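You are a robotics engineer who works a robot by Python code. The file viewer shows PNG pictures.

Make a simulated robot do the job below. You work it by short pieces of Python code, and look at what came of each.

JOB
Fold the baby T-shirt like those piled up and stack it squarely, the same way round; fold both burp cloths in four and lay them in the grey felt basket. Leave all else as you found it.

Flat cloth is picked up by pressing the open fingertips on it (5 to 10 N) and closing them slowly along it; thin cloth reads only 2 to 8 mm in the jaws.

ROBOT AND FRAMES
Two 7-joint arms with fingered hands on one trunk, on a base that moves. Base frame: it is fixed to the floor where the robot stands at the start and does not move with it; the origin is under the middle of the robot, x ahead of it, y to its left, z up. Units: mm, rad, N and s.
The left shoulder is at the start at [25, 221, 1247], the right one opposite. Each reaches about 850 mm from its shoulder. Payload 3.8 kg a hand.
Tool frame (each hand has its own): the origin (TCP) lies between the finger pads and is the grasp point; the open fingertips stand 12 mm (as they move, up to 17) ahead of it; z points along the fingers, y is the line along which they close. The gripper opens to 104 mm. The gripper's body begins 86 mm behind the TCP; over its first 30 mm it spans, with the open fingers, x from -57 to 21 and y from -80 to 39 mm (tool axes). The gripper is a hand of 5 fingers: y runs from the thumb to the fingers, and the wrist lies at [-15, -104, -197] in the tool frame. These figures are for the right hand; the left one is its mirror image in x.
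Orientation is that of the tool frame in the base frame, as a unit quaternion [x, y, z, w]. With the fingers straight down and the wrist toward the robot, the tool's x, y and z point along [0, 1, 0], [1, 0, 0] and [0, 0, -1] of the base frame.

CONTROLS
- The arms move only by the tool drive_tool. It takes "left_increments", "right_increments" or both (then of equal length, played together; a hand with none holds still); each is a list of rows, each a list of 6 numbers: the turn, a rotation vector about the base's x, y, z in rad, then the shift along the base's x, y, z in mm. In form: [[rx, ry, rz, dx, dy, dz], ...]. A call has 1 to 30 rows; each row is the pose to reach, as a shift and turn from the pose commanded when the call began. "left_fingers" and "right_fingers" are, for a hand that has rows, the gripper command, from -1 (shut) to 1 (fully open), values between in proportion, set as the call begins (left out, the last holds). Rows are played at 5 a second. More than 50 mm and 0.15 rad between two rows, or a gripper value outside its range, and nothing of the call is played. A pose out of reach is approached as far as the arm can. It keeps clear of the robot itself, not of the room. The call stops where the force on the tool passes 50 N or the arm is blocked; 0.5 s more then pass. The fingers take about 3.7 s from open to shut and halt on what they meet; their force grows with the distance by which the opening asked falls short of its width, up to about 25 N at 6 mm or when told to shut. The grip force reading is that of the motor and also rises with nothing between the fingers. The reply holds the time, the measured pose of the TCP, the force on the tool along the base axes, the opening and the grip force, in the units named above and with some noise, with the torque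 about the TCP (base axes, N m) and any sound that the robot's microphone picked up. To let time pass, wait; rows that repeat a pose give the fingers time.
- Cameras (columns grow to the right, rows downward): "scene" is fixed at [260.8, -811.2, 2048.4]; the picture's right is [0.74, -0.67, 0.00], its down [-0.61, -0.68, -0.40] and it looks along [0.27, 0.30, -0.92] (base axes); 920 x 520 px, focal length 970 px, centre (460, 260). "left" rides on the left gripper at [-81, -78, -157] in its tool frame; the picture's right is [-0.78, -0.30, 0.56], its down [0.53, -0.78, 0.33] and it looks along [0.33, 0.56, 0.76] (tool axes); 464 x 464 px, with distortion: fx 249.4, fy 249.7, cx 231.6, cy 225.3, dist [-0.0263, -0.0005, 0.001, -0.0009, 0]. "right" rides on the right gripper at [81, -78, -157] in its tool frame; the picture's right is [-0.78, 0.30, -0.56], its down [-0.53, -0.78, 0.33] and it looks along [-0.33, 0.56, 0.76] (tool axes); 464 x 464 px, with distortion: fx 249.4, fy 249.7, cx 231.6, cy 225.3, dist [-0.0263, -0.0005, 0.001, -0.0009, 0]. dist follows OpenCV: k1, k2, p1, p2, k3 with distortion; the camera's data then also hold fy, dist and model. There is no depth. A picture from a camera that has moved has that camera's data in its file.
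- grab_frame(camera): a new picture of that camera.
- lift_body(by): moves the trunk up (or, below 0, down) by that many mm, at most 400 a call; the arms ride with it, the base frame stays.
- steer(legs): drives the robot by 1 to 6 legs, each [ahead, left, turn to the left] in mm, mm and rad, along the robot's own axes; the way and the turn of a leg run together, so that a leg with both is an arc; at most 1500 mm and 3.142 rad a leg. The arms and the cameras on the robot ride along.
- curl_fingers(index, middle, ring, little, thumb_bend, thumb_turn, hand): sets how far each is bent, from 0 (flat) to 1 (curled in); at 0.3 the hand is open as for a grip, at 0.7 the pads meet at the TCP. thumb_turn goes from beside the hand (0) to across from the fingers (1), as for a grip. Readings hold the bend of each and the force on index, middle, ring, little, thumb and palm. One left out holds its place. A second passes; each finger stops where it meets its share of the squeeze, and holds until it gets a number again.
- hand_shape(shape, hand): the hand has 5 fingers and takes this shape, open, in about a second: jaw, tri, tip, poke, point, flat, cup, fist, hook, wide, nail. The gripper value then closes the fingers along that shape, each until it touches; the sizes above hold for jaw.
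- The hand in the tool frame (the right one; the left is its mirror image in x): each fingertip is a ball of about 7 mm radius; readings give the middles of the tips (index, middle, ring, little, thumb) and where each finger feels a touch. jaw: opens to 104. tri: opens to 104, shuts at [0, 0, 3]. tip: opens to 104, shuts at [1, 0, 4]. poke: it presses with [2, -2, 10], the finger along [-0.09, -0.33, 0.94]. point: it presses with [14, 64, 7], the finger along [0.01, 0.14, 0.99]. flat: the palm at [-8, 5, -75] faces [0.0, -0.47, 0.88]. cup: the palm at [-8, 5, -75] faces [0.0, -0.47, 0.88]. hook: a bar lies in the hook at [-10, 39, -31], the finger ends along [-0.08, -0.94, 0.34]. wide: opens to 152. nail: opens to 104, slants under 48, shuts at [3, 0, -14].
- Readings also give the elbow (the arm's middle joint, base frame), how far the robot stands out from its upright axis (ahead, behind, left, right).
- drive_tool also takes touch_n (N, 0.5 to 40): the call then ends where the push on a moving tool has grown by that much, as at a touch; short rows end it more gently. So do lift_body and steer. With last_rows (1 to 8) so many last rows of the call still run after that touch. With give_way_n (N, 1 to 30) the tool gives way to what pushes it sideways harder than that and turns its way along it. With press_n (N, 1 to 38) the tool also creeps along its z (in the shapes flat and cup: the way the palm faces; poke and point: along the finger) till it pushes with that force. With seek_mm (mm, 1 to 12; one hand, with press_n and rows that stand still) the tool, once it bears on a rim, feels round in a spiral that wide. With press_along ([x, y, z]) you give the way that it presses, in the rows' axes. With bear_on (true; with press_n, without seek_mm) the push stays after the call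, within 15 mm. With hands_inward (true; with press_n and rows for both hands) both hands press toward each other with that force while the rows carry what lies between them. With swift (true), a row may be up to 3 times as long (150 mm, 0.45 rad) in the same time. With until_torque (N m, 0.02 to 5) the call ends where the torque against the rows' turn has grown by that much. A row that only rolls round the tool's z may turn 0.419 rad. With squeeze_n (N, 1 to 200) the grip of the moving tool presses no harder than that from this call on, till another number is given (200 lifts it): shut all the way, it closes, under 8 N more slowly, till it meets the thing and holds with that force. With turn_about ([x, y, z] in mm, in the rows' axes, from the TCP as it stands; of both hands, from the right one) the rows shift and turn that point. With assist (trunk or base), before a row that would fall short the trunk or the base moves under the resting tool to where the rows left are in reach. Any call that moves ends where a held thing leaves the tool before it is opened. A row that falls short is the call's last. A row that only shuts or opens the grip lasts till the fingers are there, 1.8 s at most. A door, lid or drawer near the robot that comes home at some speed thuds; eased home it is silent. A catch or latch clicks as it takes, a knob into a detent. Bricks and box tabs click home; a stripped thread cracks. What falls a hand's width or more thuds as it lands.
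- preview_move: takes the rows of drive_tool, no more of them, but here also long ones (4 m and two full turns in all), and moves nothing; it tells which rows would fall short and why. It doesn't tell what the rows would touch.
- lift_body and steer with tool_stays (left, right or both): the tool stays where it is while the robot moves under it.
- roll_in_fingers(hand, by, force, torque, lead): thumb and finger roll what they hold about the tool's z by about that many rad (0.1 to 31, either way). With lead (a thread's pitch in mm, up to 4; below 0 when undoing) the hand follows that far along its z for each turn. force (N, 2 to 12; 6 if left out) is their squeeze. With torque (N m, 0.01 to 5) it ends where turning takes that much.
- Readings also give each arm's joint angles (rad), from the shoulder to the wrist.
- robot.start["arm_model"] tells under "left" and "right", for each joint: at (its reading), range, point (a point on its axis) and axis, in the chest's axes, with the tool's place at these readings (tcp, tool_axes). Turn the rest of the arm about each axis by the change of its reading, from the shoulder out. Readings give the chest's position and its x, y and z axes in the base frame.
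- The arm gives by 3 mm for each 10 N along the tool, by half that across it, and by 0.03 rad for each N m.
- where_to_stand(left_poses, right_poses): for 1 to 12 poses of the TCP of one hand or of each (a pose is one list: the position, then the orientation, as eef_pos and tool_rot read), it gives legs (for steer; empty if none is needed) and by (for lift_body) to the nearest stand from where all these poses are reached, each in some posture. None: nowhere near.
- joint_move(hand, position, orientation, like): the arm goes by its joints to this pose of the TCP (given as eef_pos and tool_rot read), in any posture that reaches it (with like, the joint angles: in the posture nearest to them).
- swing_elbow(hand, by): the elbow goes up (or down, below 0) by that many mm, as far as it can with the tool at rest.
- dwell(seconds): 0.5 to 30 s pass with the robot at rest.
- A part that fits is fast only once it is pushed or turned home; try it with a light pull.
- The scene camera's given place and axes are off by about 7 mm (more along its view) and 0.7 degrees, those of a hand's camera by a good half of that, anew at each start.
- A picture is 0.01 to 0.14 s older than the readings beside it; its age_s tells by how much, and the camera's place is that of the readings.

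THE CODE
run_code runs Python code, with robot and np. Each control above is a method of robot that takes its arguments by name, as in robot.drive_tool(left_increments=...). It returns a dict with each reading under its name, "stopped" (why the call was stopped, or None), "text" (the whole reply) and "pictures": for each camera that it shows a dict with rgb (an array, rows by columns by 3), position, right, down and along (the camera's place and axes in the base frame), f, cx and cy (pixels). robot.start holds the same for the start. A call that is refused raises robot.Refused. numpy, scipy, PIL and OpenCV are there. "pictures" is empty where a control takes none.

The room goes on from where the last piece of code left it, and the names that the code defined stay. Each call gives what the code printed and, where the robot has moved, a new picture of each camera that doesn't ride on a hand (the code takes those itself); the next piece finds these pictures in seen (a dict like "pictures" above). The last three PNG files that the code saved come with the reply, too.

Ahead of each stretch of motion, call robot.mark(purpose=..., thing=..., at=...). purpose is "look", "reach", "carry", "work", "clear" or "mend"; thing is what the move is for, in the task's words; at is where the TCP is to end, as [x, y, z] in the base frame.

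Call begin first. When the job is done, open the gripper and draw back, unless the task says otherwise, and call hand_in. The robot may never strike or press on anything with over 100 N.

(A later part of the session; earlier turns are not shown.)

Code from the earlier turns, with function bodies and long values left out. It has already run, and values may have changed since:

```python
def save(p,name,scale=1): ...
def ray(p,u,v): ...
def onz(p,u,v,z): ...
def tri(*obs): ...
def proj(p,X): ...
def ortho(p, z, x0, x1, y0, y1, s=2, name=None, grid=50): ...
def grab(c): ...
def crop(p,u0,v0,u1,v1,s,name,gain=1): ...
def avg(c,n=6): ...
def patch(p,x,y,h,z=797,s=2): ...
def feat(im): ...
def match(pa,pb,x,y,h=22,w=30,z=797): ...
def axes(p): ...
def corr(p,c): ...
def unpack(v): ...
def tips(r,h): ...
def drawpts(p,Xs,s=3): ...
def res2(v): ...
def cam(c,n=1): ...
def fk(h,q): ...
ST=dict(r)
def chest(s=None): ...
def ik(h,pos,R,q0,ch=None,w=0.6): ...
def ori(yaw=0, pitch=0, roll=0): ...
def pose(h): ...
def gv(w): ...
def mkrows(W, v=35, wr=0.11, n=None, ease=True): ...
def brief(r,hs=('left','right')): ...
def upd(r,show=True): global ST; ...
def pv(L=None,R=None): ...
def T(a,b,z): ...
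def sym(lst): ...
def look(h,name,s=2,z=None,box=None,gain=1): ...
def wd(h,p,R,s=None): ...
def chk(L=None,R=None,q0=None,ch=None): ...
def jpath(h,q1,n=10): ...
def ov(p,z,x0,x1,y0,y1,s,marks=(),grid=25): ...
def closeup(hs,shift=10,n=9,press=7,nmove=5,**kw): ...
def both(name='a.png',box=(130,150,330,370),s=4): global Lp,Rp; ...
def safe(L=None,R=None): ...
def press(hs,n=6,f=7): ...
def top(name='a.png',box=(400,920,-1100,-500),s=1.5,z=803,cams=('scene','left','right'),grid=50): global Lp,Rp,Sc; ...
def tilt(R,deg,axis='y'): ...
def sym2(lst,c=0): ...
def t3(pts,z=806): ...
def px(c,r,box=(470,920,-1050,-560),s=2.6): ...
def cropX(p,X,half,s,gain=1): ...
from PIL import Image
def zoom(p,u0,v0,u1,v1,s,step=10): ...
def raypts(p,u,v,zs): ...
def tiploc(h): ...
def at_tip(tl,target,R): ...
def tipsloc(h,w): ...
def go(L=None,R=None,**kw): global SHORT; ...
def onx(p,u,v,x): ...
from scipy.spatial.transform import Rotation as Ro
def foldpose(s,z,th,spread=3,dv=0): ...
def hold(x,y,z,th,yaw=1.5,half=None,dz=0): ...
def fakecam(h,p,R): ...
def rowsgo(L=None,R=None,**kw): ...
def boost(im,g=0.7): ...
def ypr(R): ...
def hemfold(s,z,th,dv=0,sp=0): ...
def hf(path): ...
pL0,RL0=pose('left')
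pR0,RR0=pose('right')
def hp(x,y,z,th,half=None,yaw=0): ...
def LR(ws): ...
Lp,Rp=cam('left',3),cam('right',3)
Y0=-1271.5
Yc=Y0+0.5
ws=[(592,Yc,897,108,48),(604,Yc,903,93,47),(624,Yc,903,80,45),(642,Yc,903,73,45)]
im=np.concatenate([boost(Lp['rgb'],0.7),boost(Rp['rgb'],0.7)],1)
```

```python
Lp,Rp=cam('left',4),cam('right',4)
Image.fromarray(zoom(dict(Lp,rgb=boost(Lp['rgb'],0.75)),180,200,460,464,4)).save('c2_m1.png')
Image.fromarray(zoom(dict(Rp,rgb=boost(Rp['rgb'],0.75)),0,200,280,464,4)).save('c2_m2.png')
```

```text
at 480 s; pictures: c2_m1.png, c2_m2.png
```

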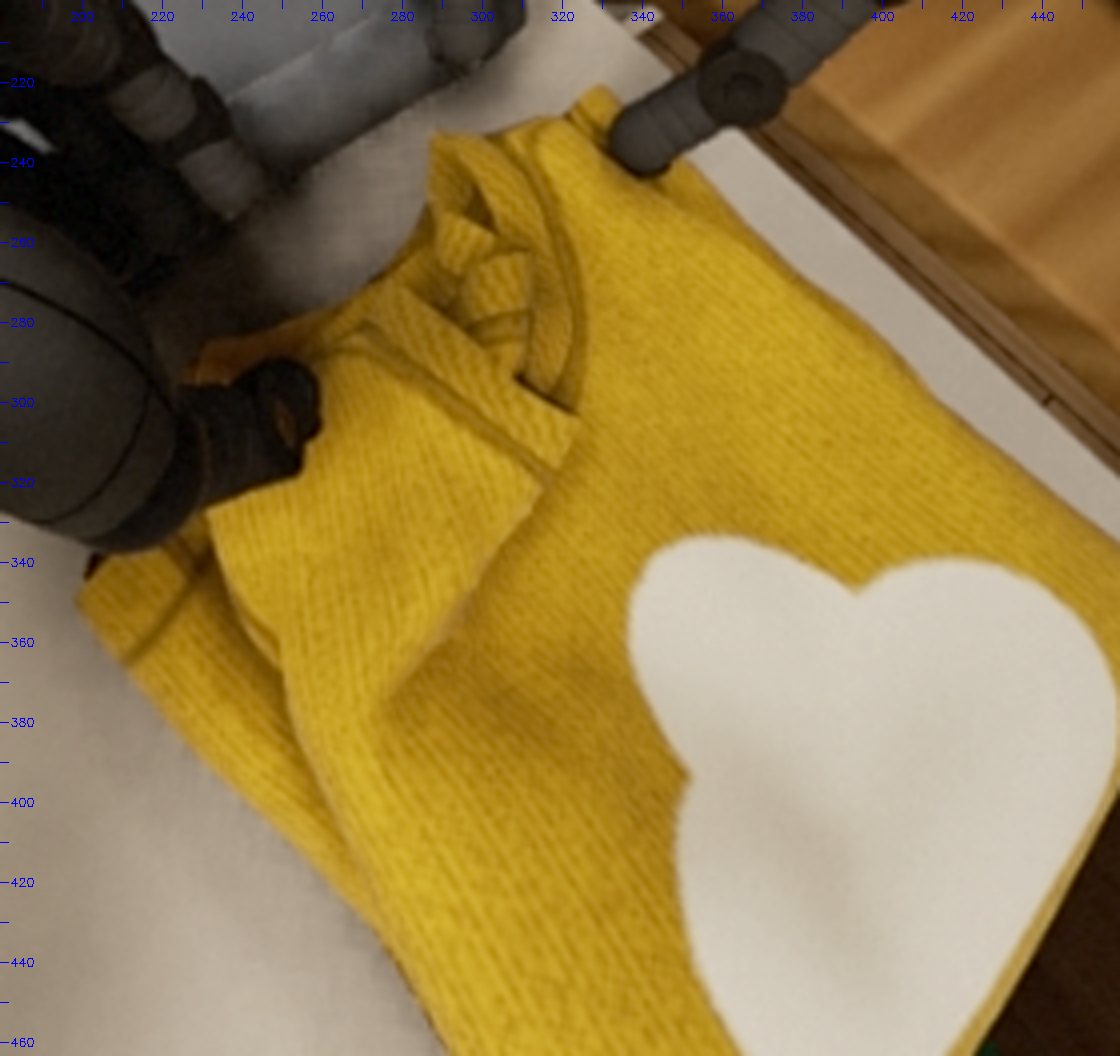

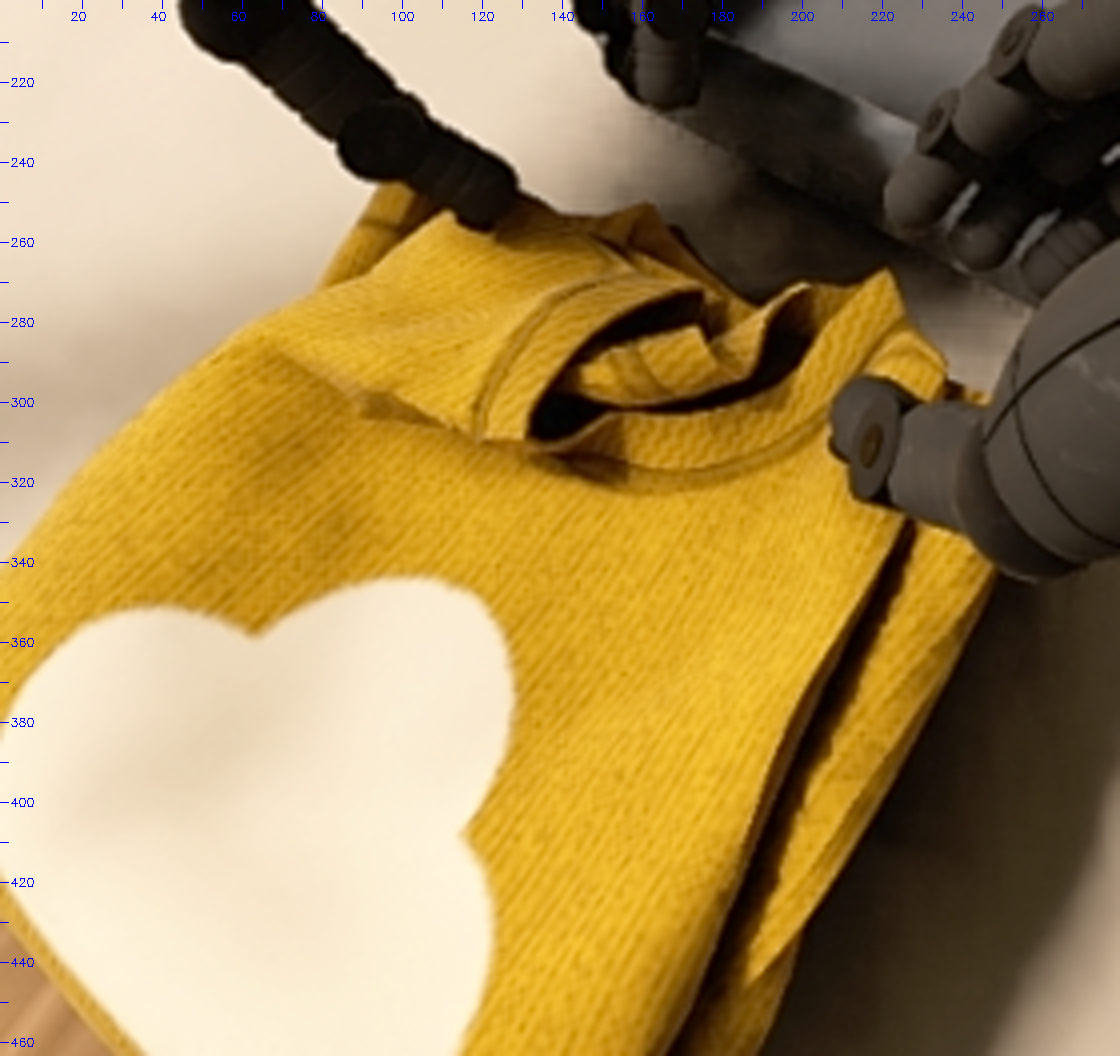

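```python
for nm,a,b in [('cloud notch L',(352,394),(63,358)),('cloud notch R',(394,348),(115,408)),('collar tip R',(290,233),(221,267)),('collar tip L',(279,271),(175,273)),('pleat collar',(323,303),(132,309)),('pleat seam',(317,319),(119,309)),('seam L top',(272,281),(152,270)),('hem L corner',(198,350),(96,245)),('pleat end',(277,372),(70,288)),('sh R',(322,229),(235,293))]:
    print(nm,tri((Lp,*a),(Rp,*b)))
```

```text
cloud notch L (array([  532.3, -1245.7,   889.9]), [1.3, 1.3])
cloud notch R (array([  531.8, -1297.8,   883.2]), [1.2, 1.2])
collar tip R (array([  652.9, -1299.1,   879.9]), [0.9, 0.9])
collar tip L (array([  628.4, -1266. ,   877.1]), [1.3, 1.3])
pleat collar (array([  585.5, -1268. ,   897.9]), [1.9, 1.9])
pleat seam (array([  579.8, -1257.5,   894.7]), [1.6, 1.6])
seam L top (array([  620.4, -1251.1,   886.1]), [3.5, 3.5])
hem L corner (array([  611.1, -1175.5,   875.3]), [2.6, 2.6])
pleat end (array([  569.8, -1210.9,   897. ]), [2.0, 2.0])
sh R (array([  637.7, -1324. ,   887.1]), [0.8, 0.8])
at 480 s; pictures: none, as the robot has not moved
```

```python
def thumbpose(h,pt,th):
    R=Ro.from_euler('y',th,degrees=True)*(RL0 if h=='left' else RR0)
    return (at_tip(tiploc(h)[4],pt,R),R)
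robot.mark(purpose='work',thing='baby T-shirt',at=list(thumbpose('left',(620,-1210,880),55)[0].round()))
L=[thumbpose('left',(610,-1234,908),62),thumbpose('left',(603,-1243,901),56),thumbpose('left',(603,-1243,884),55)]
R=[thumbpose('right',(616,-1318,903),62),thumbpose('right',(614,-1316,895),56),thumbpose('right',(614,-1316,881),55)]
if safe(L,R):
    go(L=L,R=R,n=8,hold=2)
print(tips(ST,'left').round(),tips(ST,'right').round())
top('c2_n.png',box=(420,720,-1430,-1130),s=2.5,z=882,cams=('left','right'),grid=20)
im=np.concatenate([boost(Lp['rgb'],0.7),boost(Rp['rgb'],0.7)],1)
Image.fromarray(im).resize((1856,928),Image.LANCZOS).save('c2_o.png')
```

```text
t 482.2 stopped: None
  left [623.7, -1248.0, 892.4] ypr [-17.  15. -34.] F [0.4, -0.5, -0.9] w 30.2 g 0.0 ff [0.0, 0.0, 0.1, 0.0, 0.0, 0.0] q [1.12, 0.93, -1.43, 1.84, 0.88, -0.31, 0.99] el [309.1, -852.0, 1092.1]
  right [635.5, -1311.7, 890.6] ypr [17. 16. 34.] F [-0.4, -0.1, -0.4] w 29.9 g 0.1 ff [0.0, 0.1, 0.0, 0.0, 0.0, 0.0] q [0.81, 0.78, -1.04, 1.77, 0.98, -0.48, 0.67] el [297.1, -1698.1, 1031.0]
   left joints allow a turn about the tool's z of: [0.175, -2.793] | right joints allow a turn about the tool's z of: [2.967, 0.0]
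[[  642. -1261.   898.]
 [  648. -1248.   889.]
 [  655. -1234.   884.]
 [  662. -1215.   886.]
 [  603. -1243.   884.]] [[  654. -1299.   896.]
 [  660. -1312.   888.]
 [  667. -1326.   882.]
 [  674. -1343.   884.]
 [  614. -1316.   881.]]
at 482 s; pictures: scene, c2_n.png, c2_o.png
```

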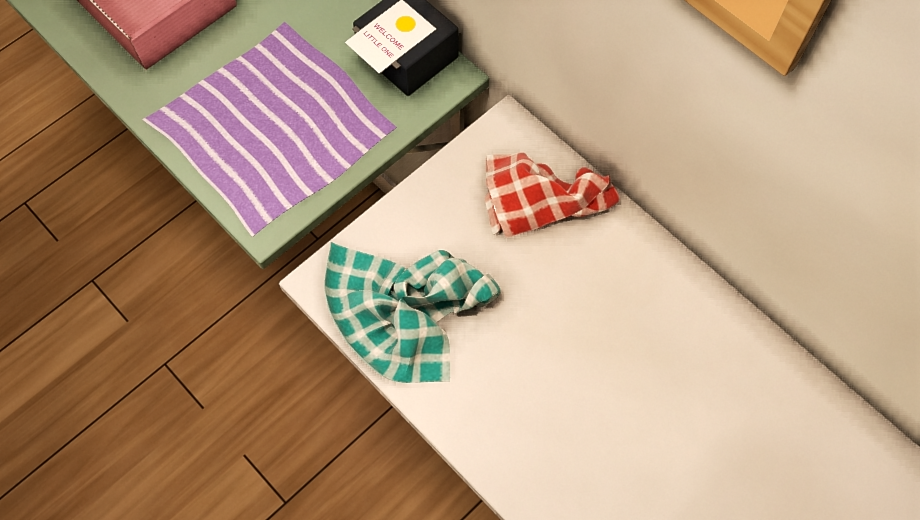

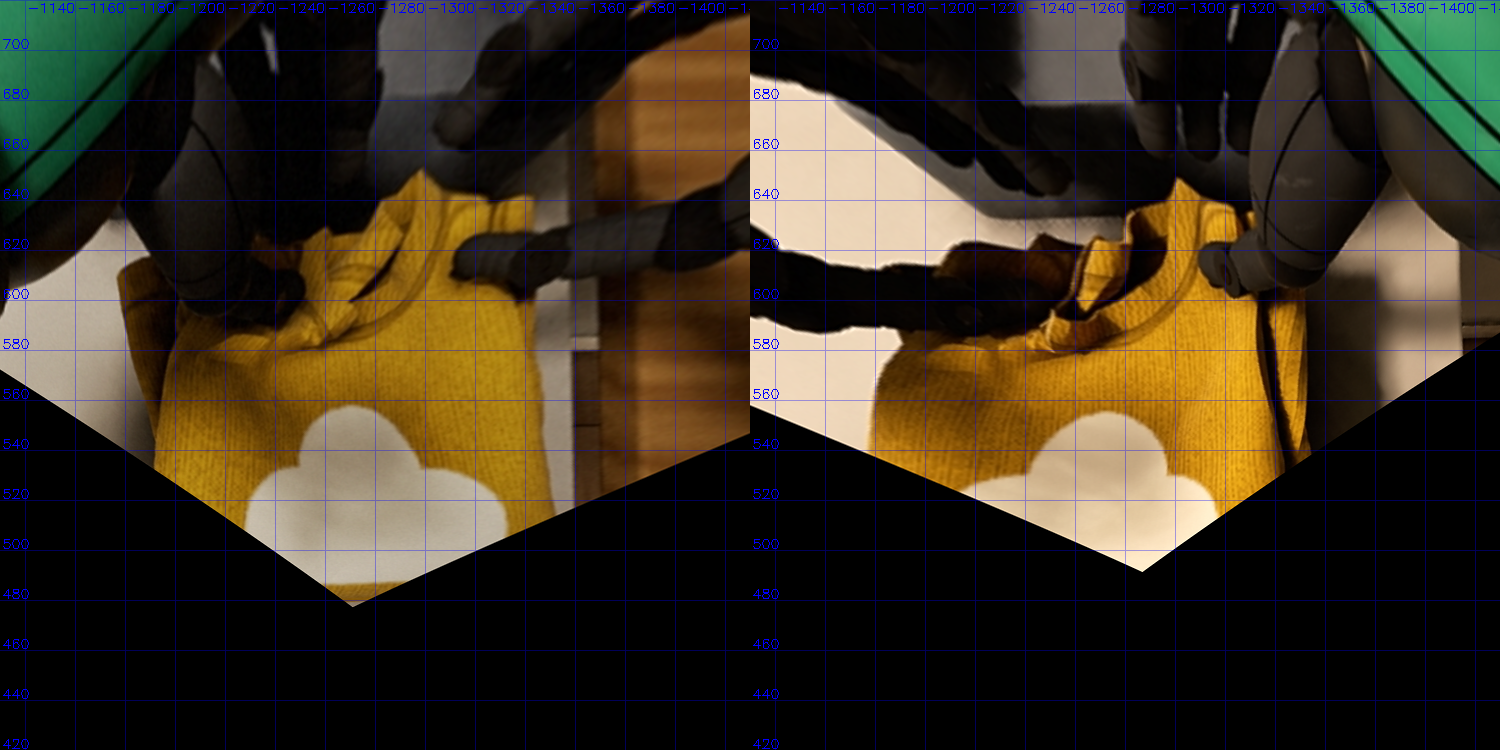

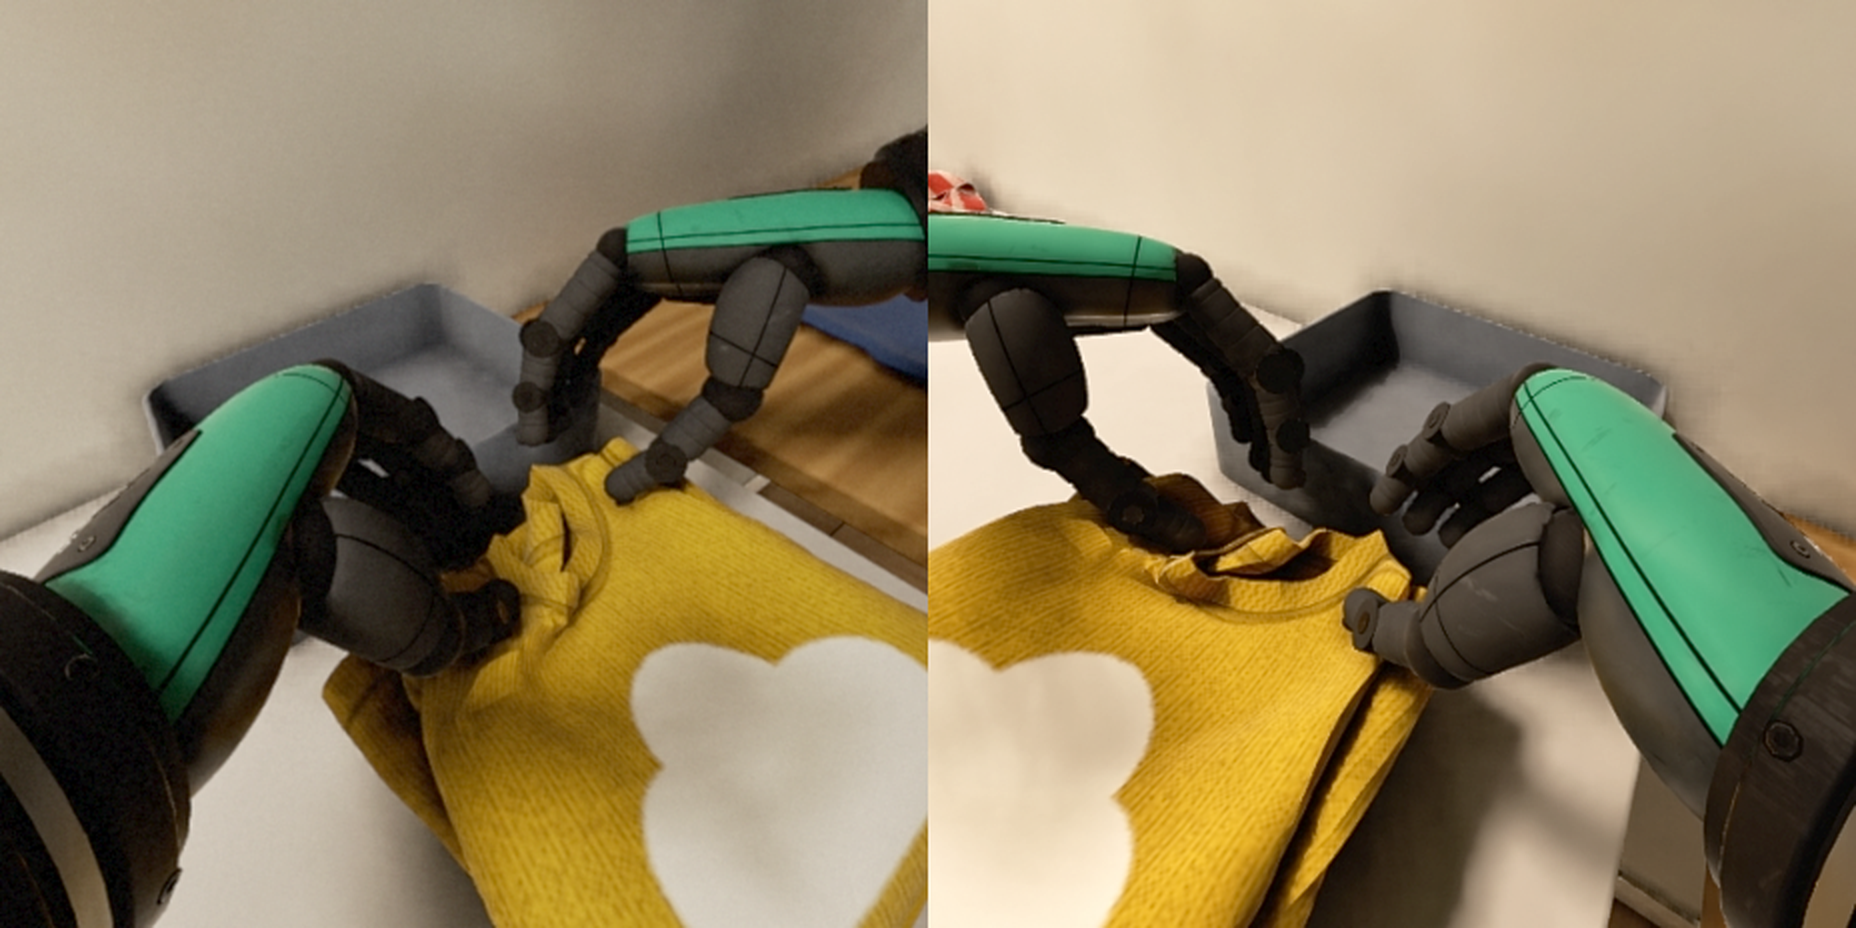

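```python
L=[thumbpose('left',(606,-1240,877),52),thumbpose('left',(617,-1226,875),47),thumbpose('left',(626,-1212,874),43)]
R=[thumbpose('right',(614,-1317,876),53),thumbpose('right',(615,-1320,875),51),thumbpose('right',(615,-1323,875),50)]
if safe(L,R):
    go(L=L,R=R,n=9,hold=2)
print(tips(ST,'left').round(),tips(ST,'right').round())
top('c2_p.png',box=(420,720,-1430,-1130),s=2.5,z=880,cams=('left','right'),grid=20)
im=np.concatenate([boost(Lp['rgb'],0.7),boost(Rp['rgb'],0.7)],1)
Image.fromarray(im).resize((1856,928),Image.LANCZOS).save('c2_q.png')
```

```text
t 484.8 stopped: None
  left [643.7, -1217.1, 888.7] ypr [-18.  27. -30.] F [0.1, -2.5, 2.5] w 30.4 g 0.1 ff [0.0, 0.0, 0.0, 0.0, 0.0, 0.1] q [0.94, 0.96, -1.28, 1.8, 0.62, -0.14, 0.99] el [284.9, -845.1, 1071.0]
  right [635.3, -1317.5, 887.5] ypr [17. 20. 33.] F [-0.6, 1.2, 1.8] w 28.3 g 0.0 ff [0.0, 0.0, 0.0, 0.1, 0.0, 0.1] q [0.76, 0.8, -1.02, 1.79, 0.9, -0.4, 0.67] el [286.0, -1701.9, 1026.0]
   left joints allow a turn about the tool's z of: [5.411, -2.967] | right joints allow a turn about the tool's z of: [2.793, 0.0]
[[  660. -1230.   898.]
 [  668. -1217.   891.]
 [  676. -1203.   887.]
 [  682. -1184.   890.]
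 [  626. -1212.   876.]] [[  653. -1305.   895.]
 [  660. -1317.   887.]
 [  667. -1332.   882.]
 [  674. -1349.   884.]
 [  616. -1322.   877.]]
at 485 s; pictures: scene, c2_p.png, c2_q.png
```

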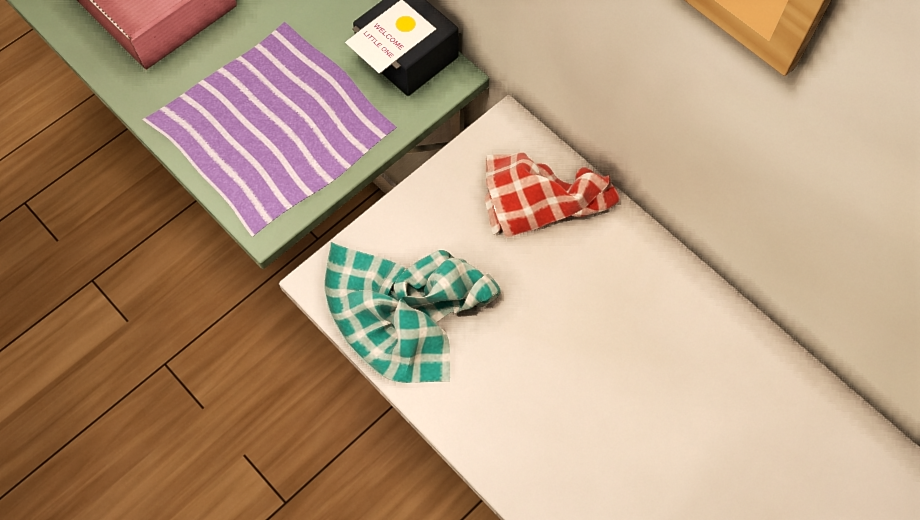

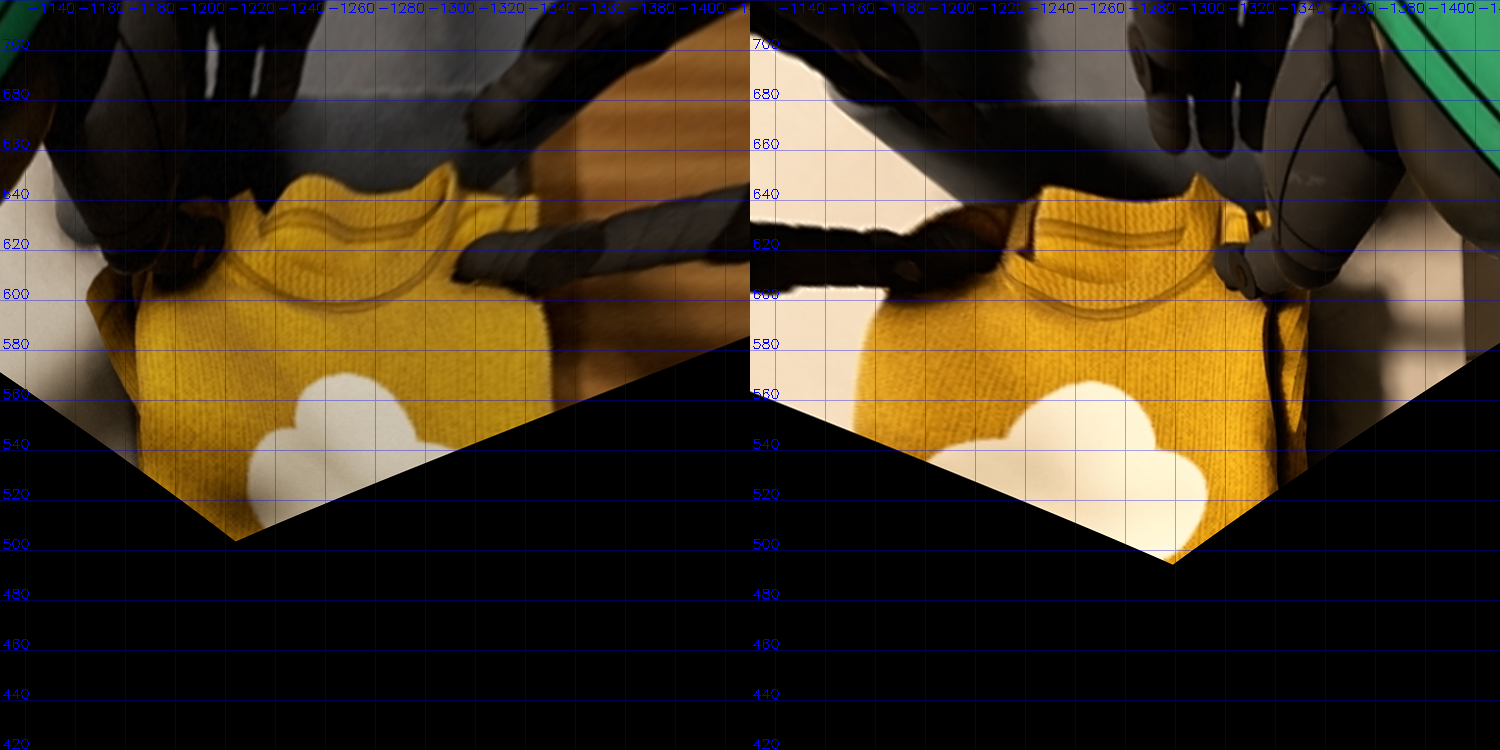

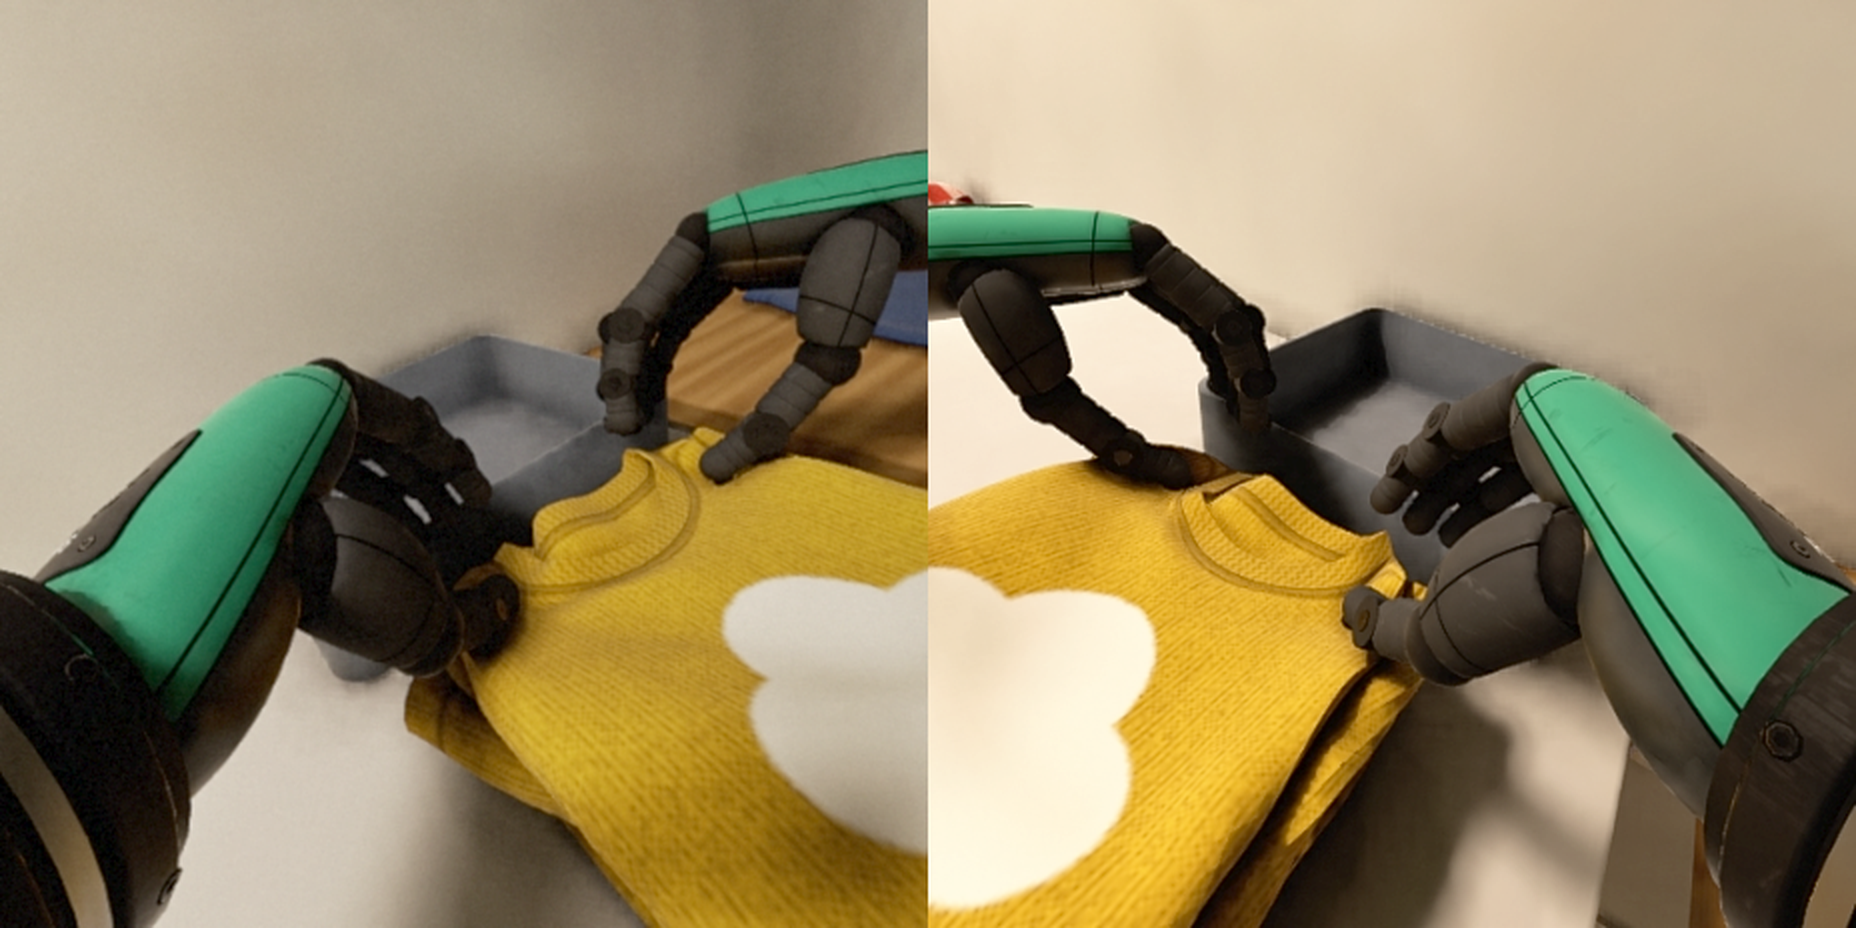

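```python
robot.mark(purpose='clear',thing='baby T-shirt',at=[470,-1140,975])
pl,Rl=pose('left');pr,Rr=pose('right')
L=[(pl+[0,0,25],Rl),((590,-1185,960),ori(-22,15,-18)),((470,-1140,975),ori(-25,0,0))]
R=[(pr+[0,0,25],Rr),((590,-1355,960),ori(22,15,18)),((470,-1400,975),ori(25,0,0))]
if safe(L,R):
    go(L=L,R=R,n=12)
top('c2_r.png',box=(420,720,-1430,-1130),s=2.5,z=880,cams=('left','right'),grid=20)
im=np.concatenate([boost(Lp['rgb'],0.8),boost(Rp['rgb'],0.8)],1)
Image.fromarray(im).resize((1856,928),Image.LANCZOS).save('c2_s.png')
```

```text
left hand would fall short: row 3 (row 3: joint 4 at its end (1 is at the shoulder); short by 5.0 mm and 0.017 rad; the last pose is in reach with the trunk moved by 50.0 mm; with assist the robot looks for a place from which the rows are in reach)
left fingertips at the last pose, as now bent (base frame): [[488.0, -1154.0, 969.0], [495.0, -1138.0, 969.0], [503.0, -1124.0, 973.0], [511.0, -1110.0, 986.0], [451.0, -1130.0, 971.0]]
right fingertips at the last pose, as now bent (base frame): [[488.0, -1386.0, 970.0], [495.0, -1401.0, 970.0], [503.0, -1415.0, 974.0], [511.0, -1428.0, 986.0], [450.0, -1410.0, 971.0]]
at 485 s; pictures: scene, c2_r.png, c2_s.png
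```

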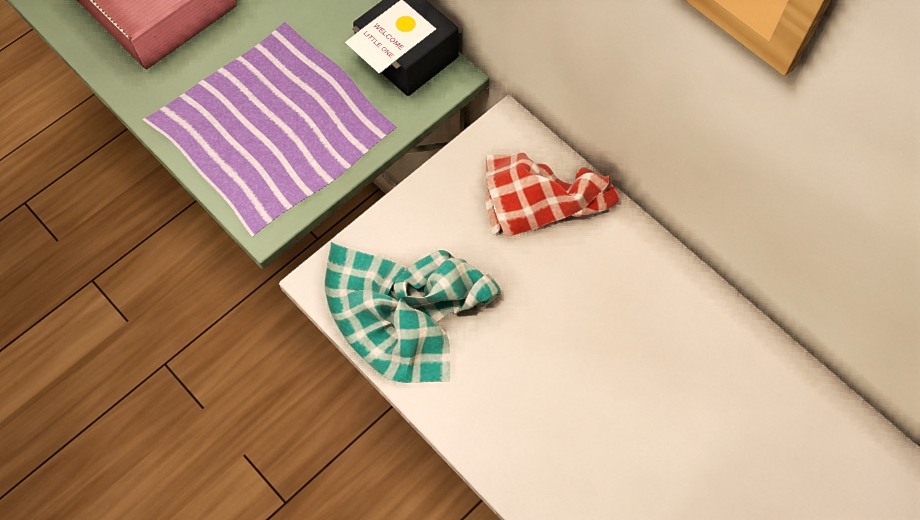

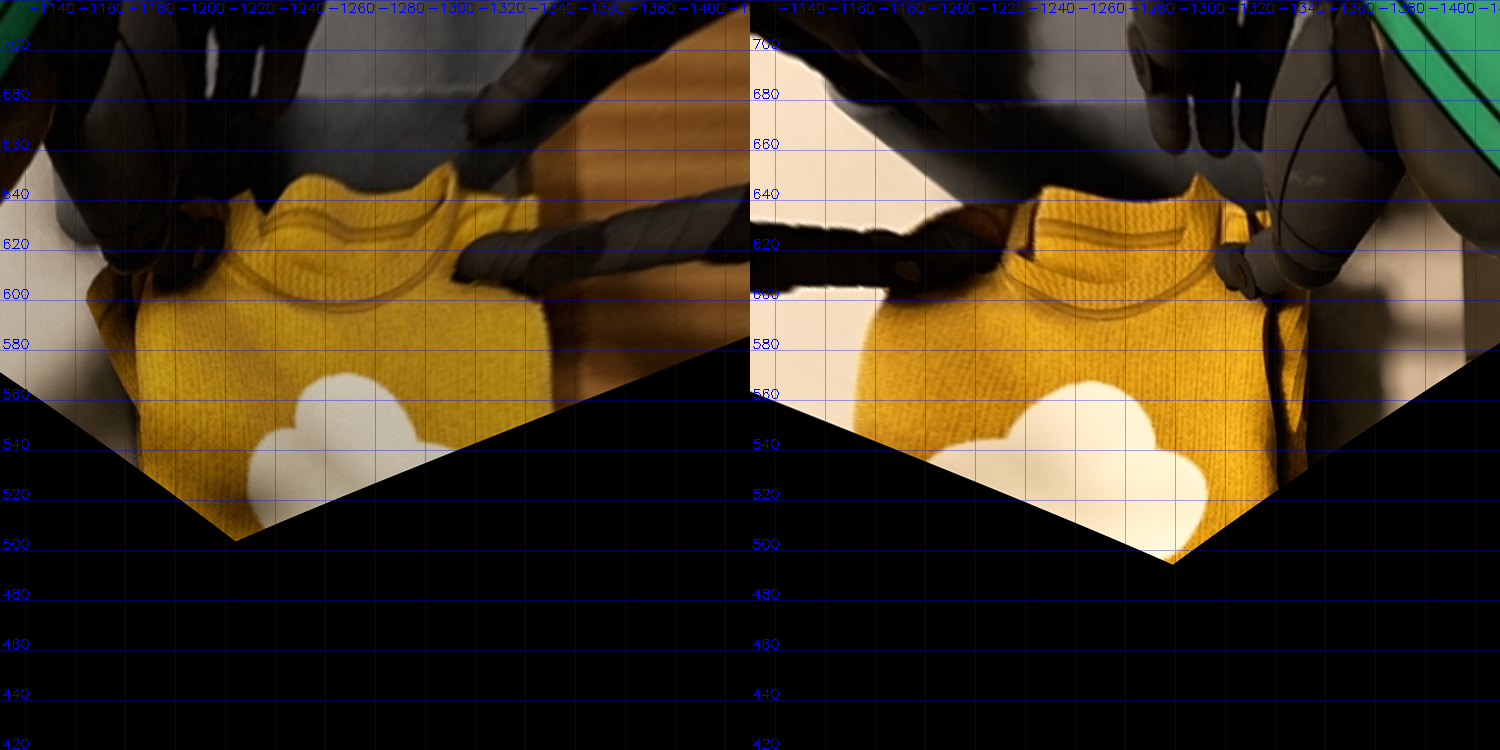

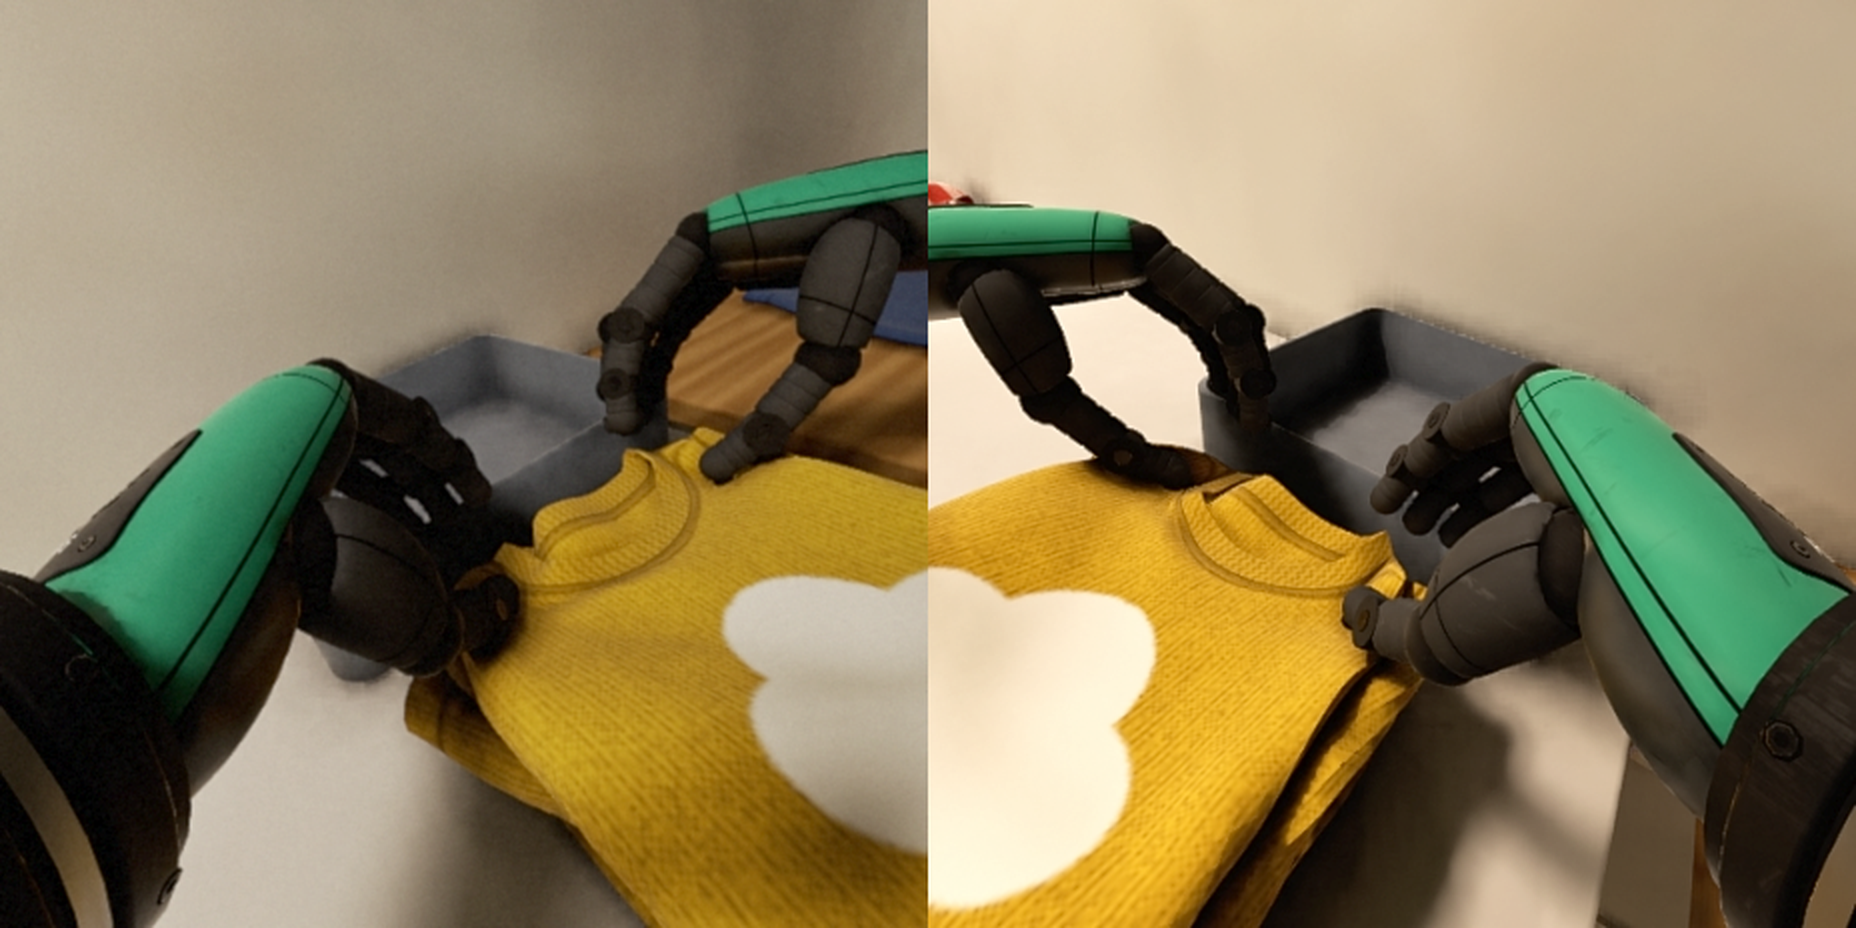

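```python
L=[(pl+[0,0,25],Rl),((590,-1185,950),ori(-22,10,-18)),((480,-1145,950),ori(-25,-8,0))]
R=[(pr+[0,0,25],Rr),((590,-1355,950),ori(22,10,18)),((480,-1400,950),ori(25,-8,0))]
if safe(L,R):
    go(L=L,R=R,n=12)
top('c2_t.png',box=(420,720,-1430,-1130),s=2.5,z=880,cams=('left','right'),grid=20)
im=np.concatenate([boost(Lp['rgb'],0.8),boost(Rp['rgb'],0.8)],1)
Image.fromarray(im).resize((1856,928),Image.LANCZOS).save('c2_u.png')
```

```text
t 488.2 stopped: None
  left [480.6, -1143.8, 947.8] ypr [-25.  -8.   0.] F [0.0, -0.2, 0.0] w 29.9 g 0.1 ff [0.0, 0.1, 0.0, 0.0, 0.1, 0.0] q [1.51, 1.21, -1.54, 2.39, 1.09, -1.18, 0.83] el [268.0, -806.1, 1173.1]
  right [479.9, -1399.8, 949.2] ypr [25. -8.  0.] F [0.4, 0.3, -0.6] w 28.6 g 0.0 ff [0.0, 0.0, 0.0, 0.0, 0.1, 0.1] q [1.05, 1.01, -1.06, 2.37, 0.96, -1.42, 0.81] el [290.0, -1744.0, 1101.0]
   left joints allow a turn about the tool's z of: [3.665, -2.094] | right joints allow a turn about the tool's z of: [2.094, -3.84]
at 488 s; pictures: scene, c2_t.png, c2_u.png
```

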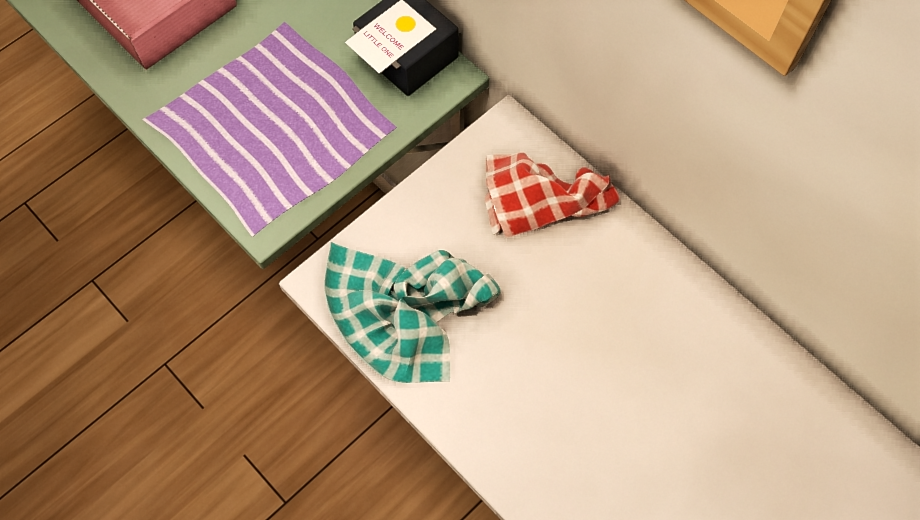

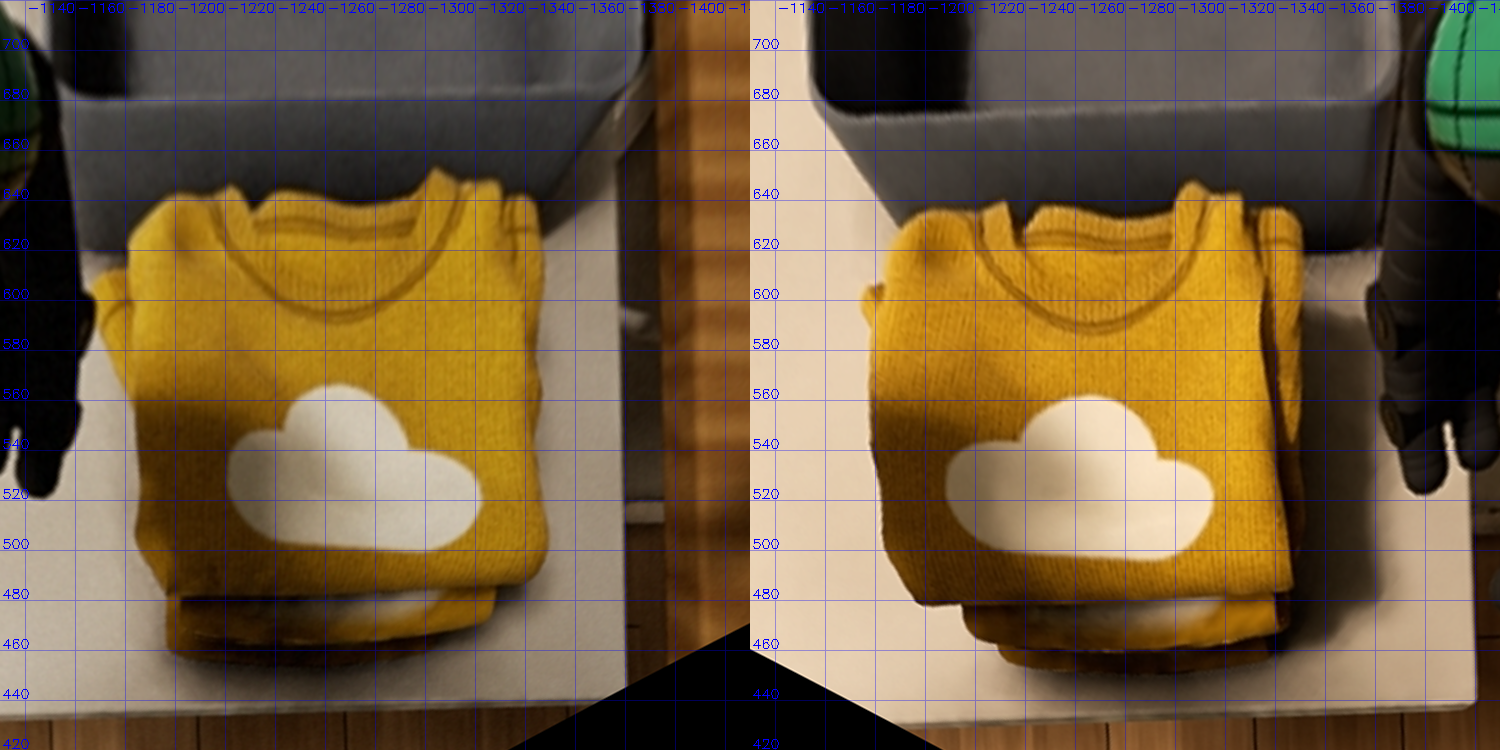

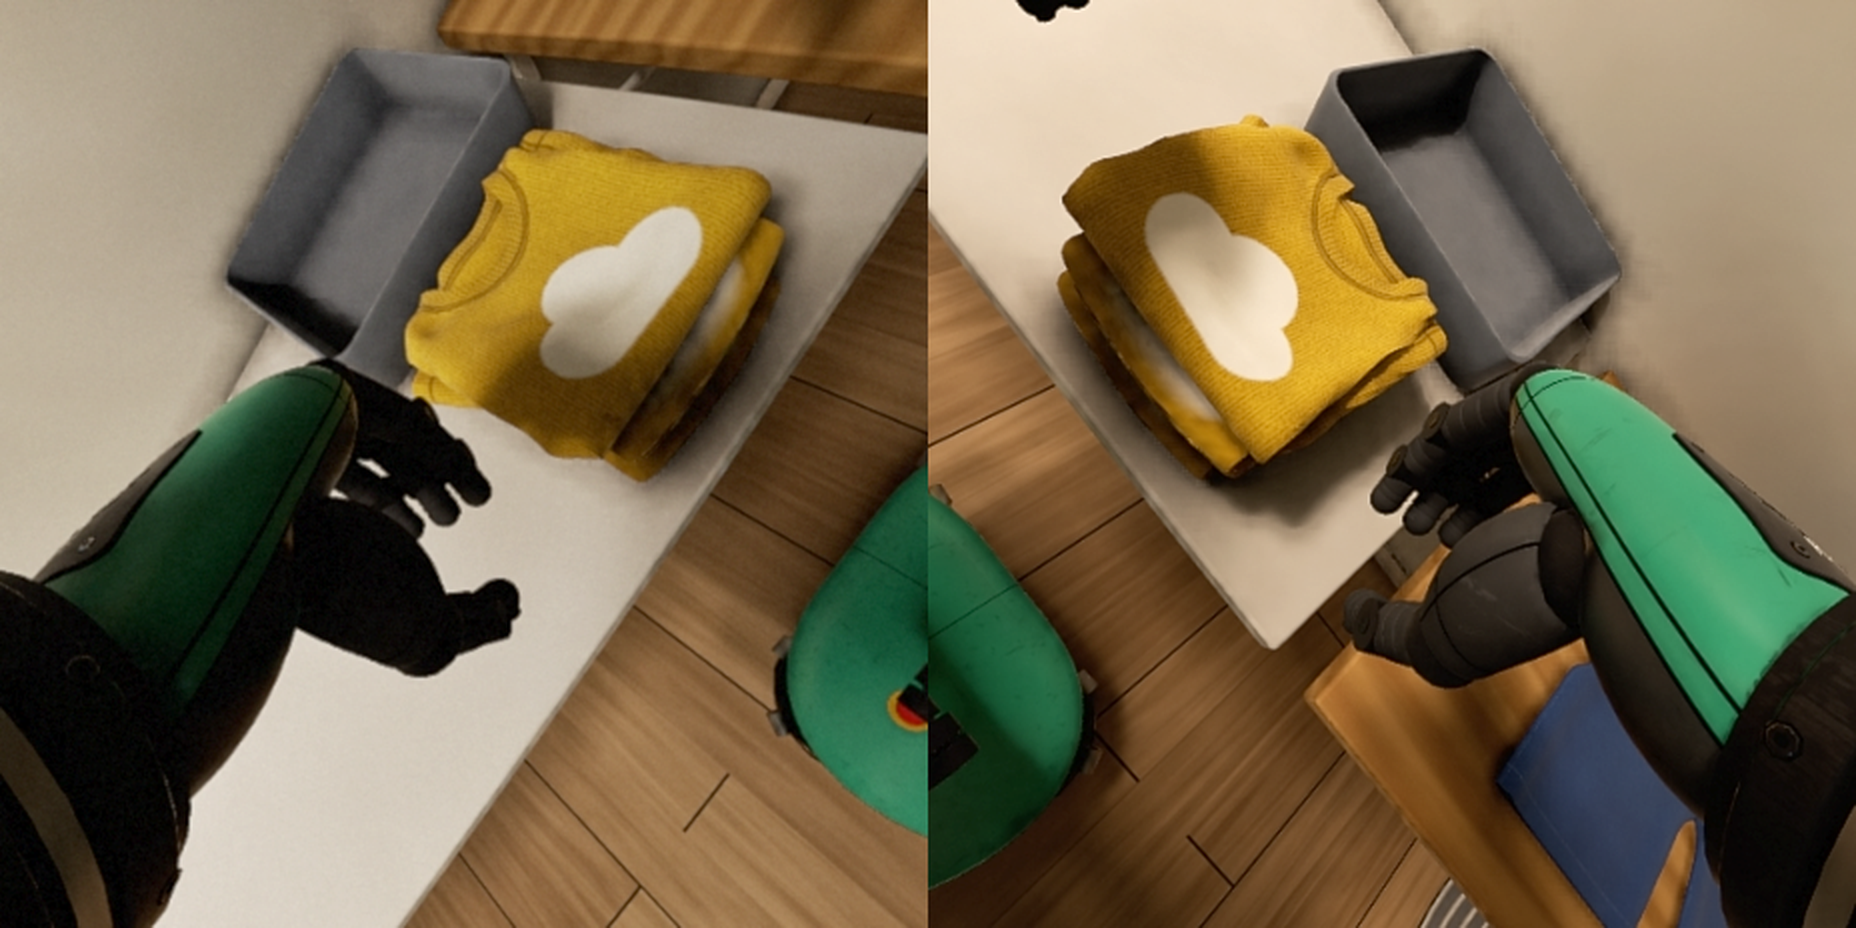

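```python
Sc=cam('scene',6)
Image.fromarray(ortho(Sc,805,400,920,-600,-200,2.2,None,50)).save('c2_v.png')
Image.fromarray(zoom(Sc,310,225,520,395,6)).save('c2_w.png')
Image.fromarray(zoom(Sc,470,135,635,250,7)).save('c2_x.png')
```

```text
at 488 s; pictures: c2_v.png, c2_w.png, c2_x.png
```

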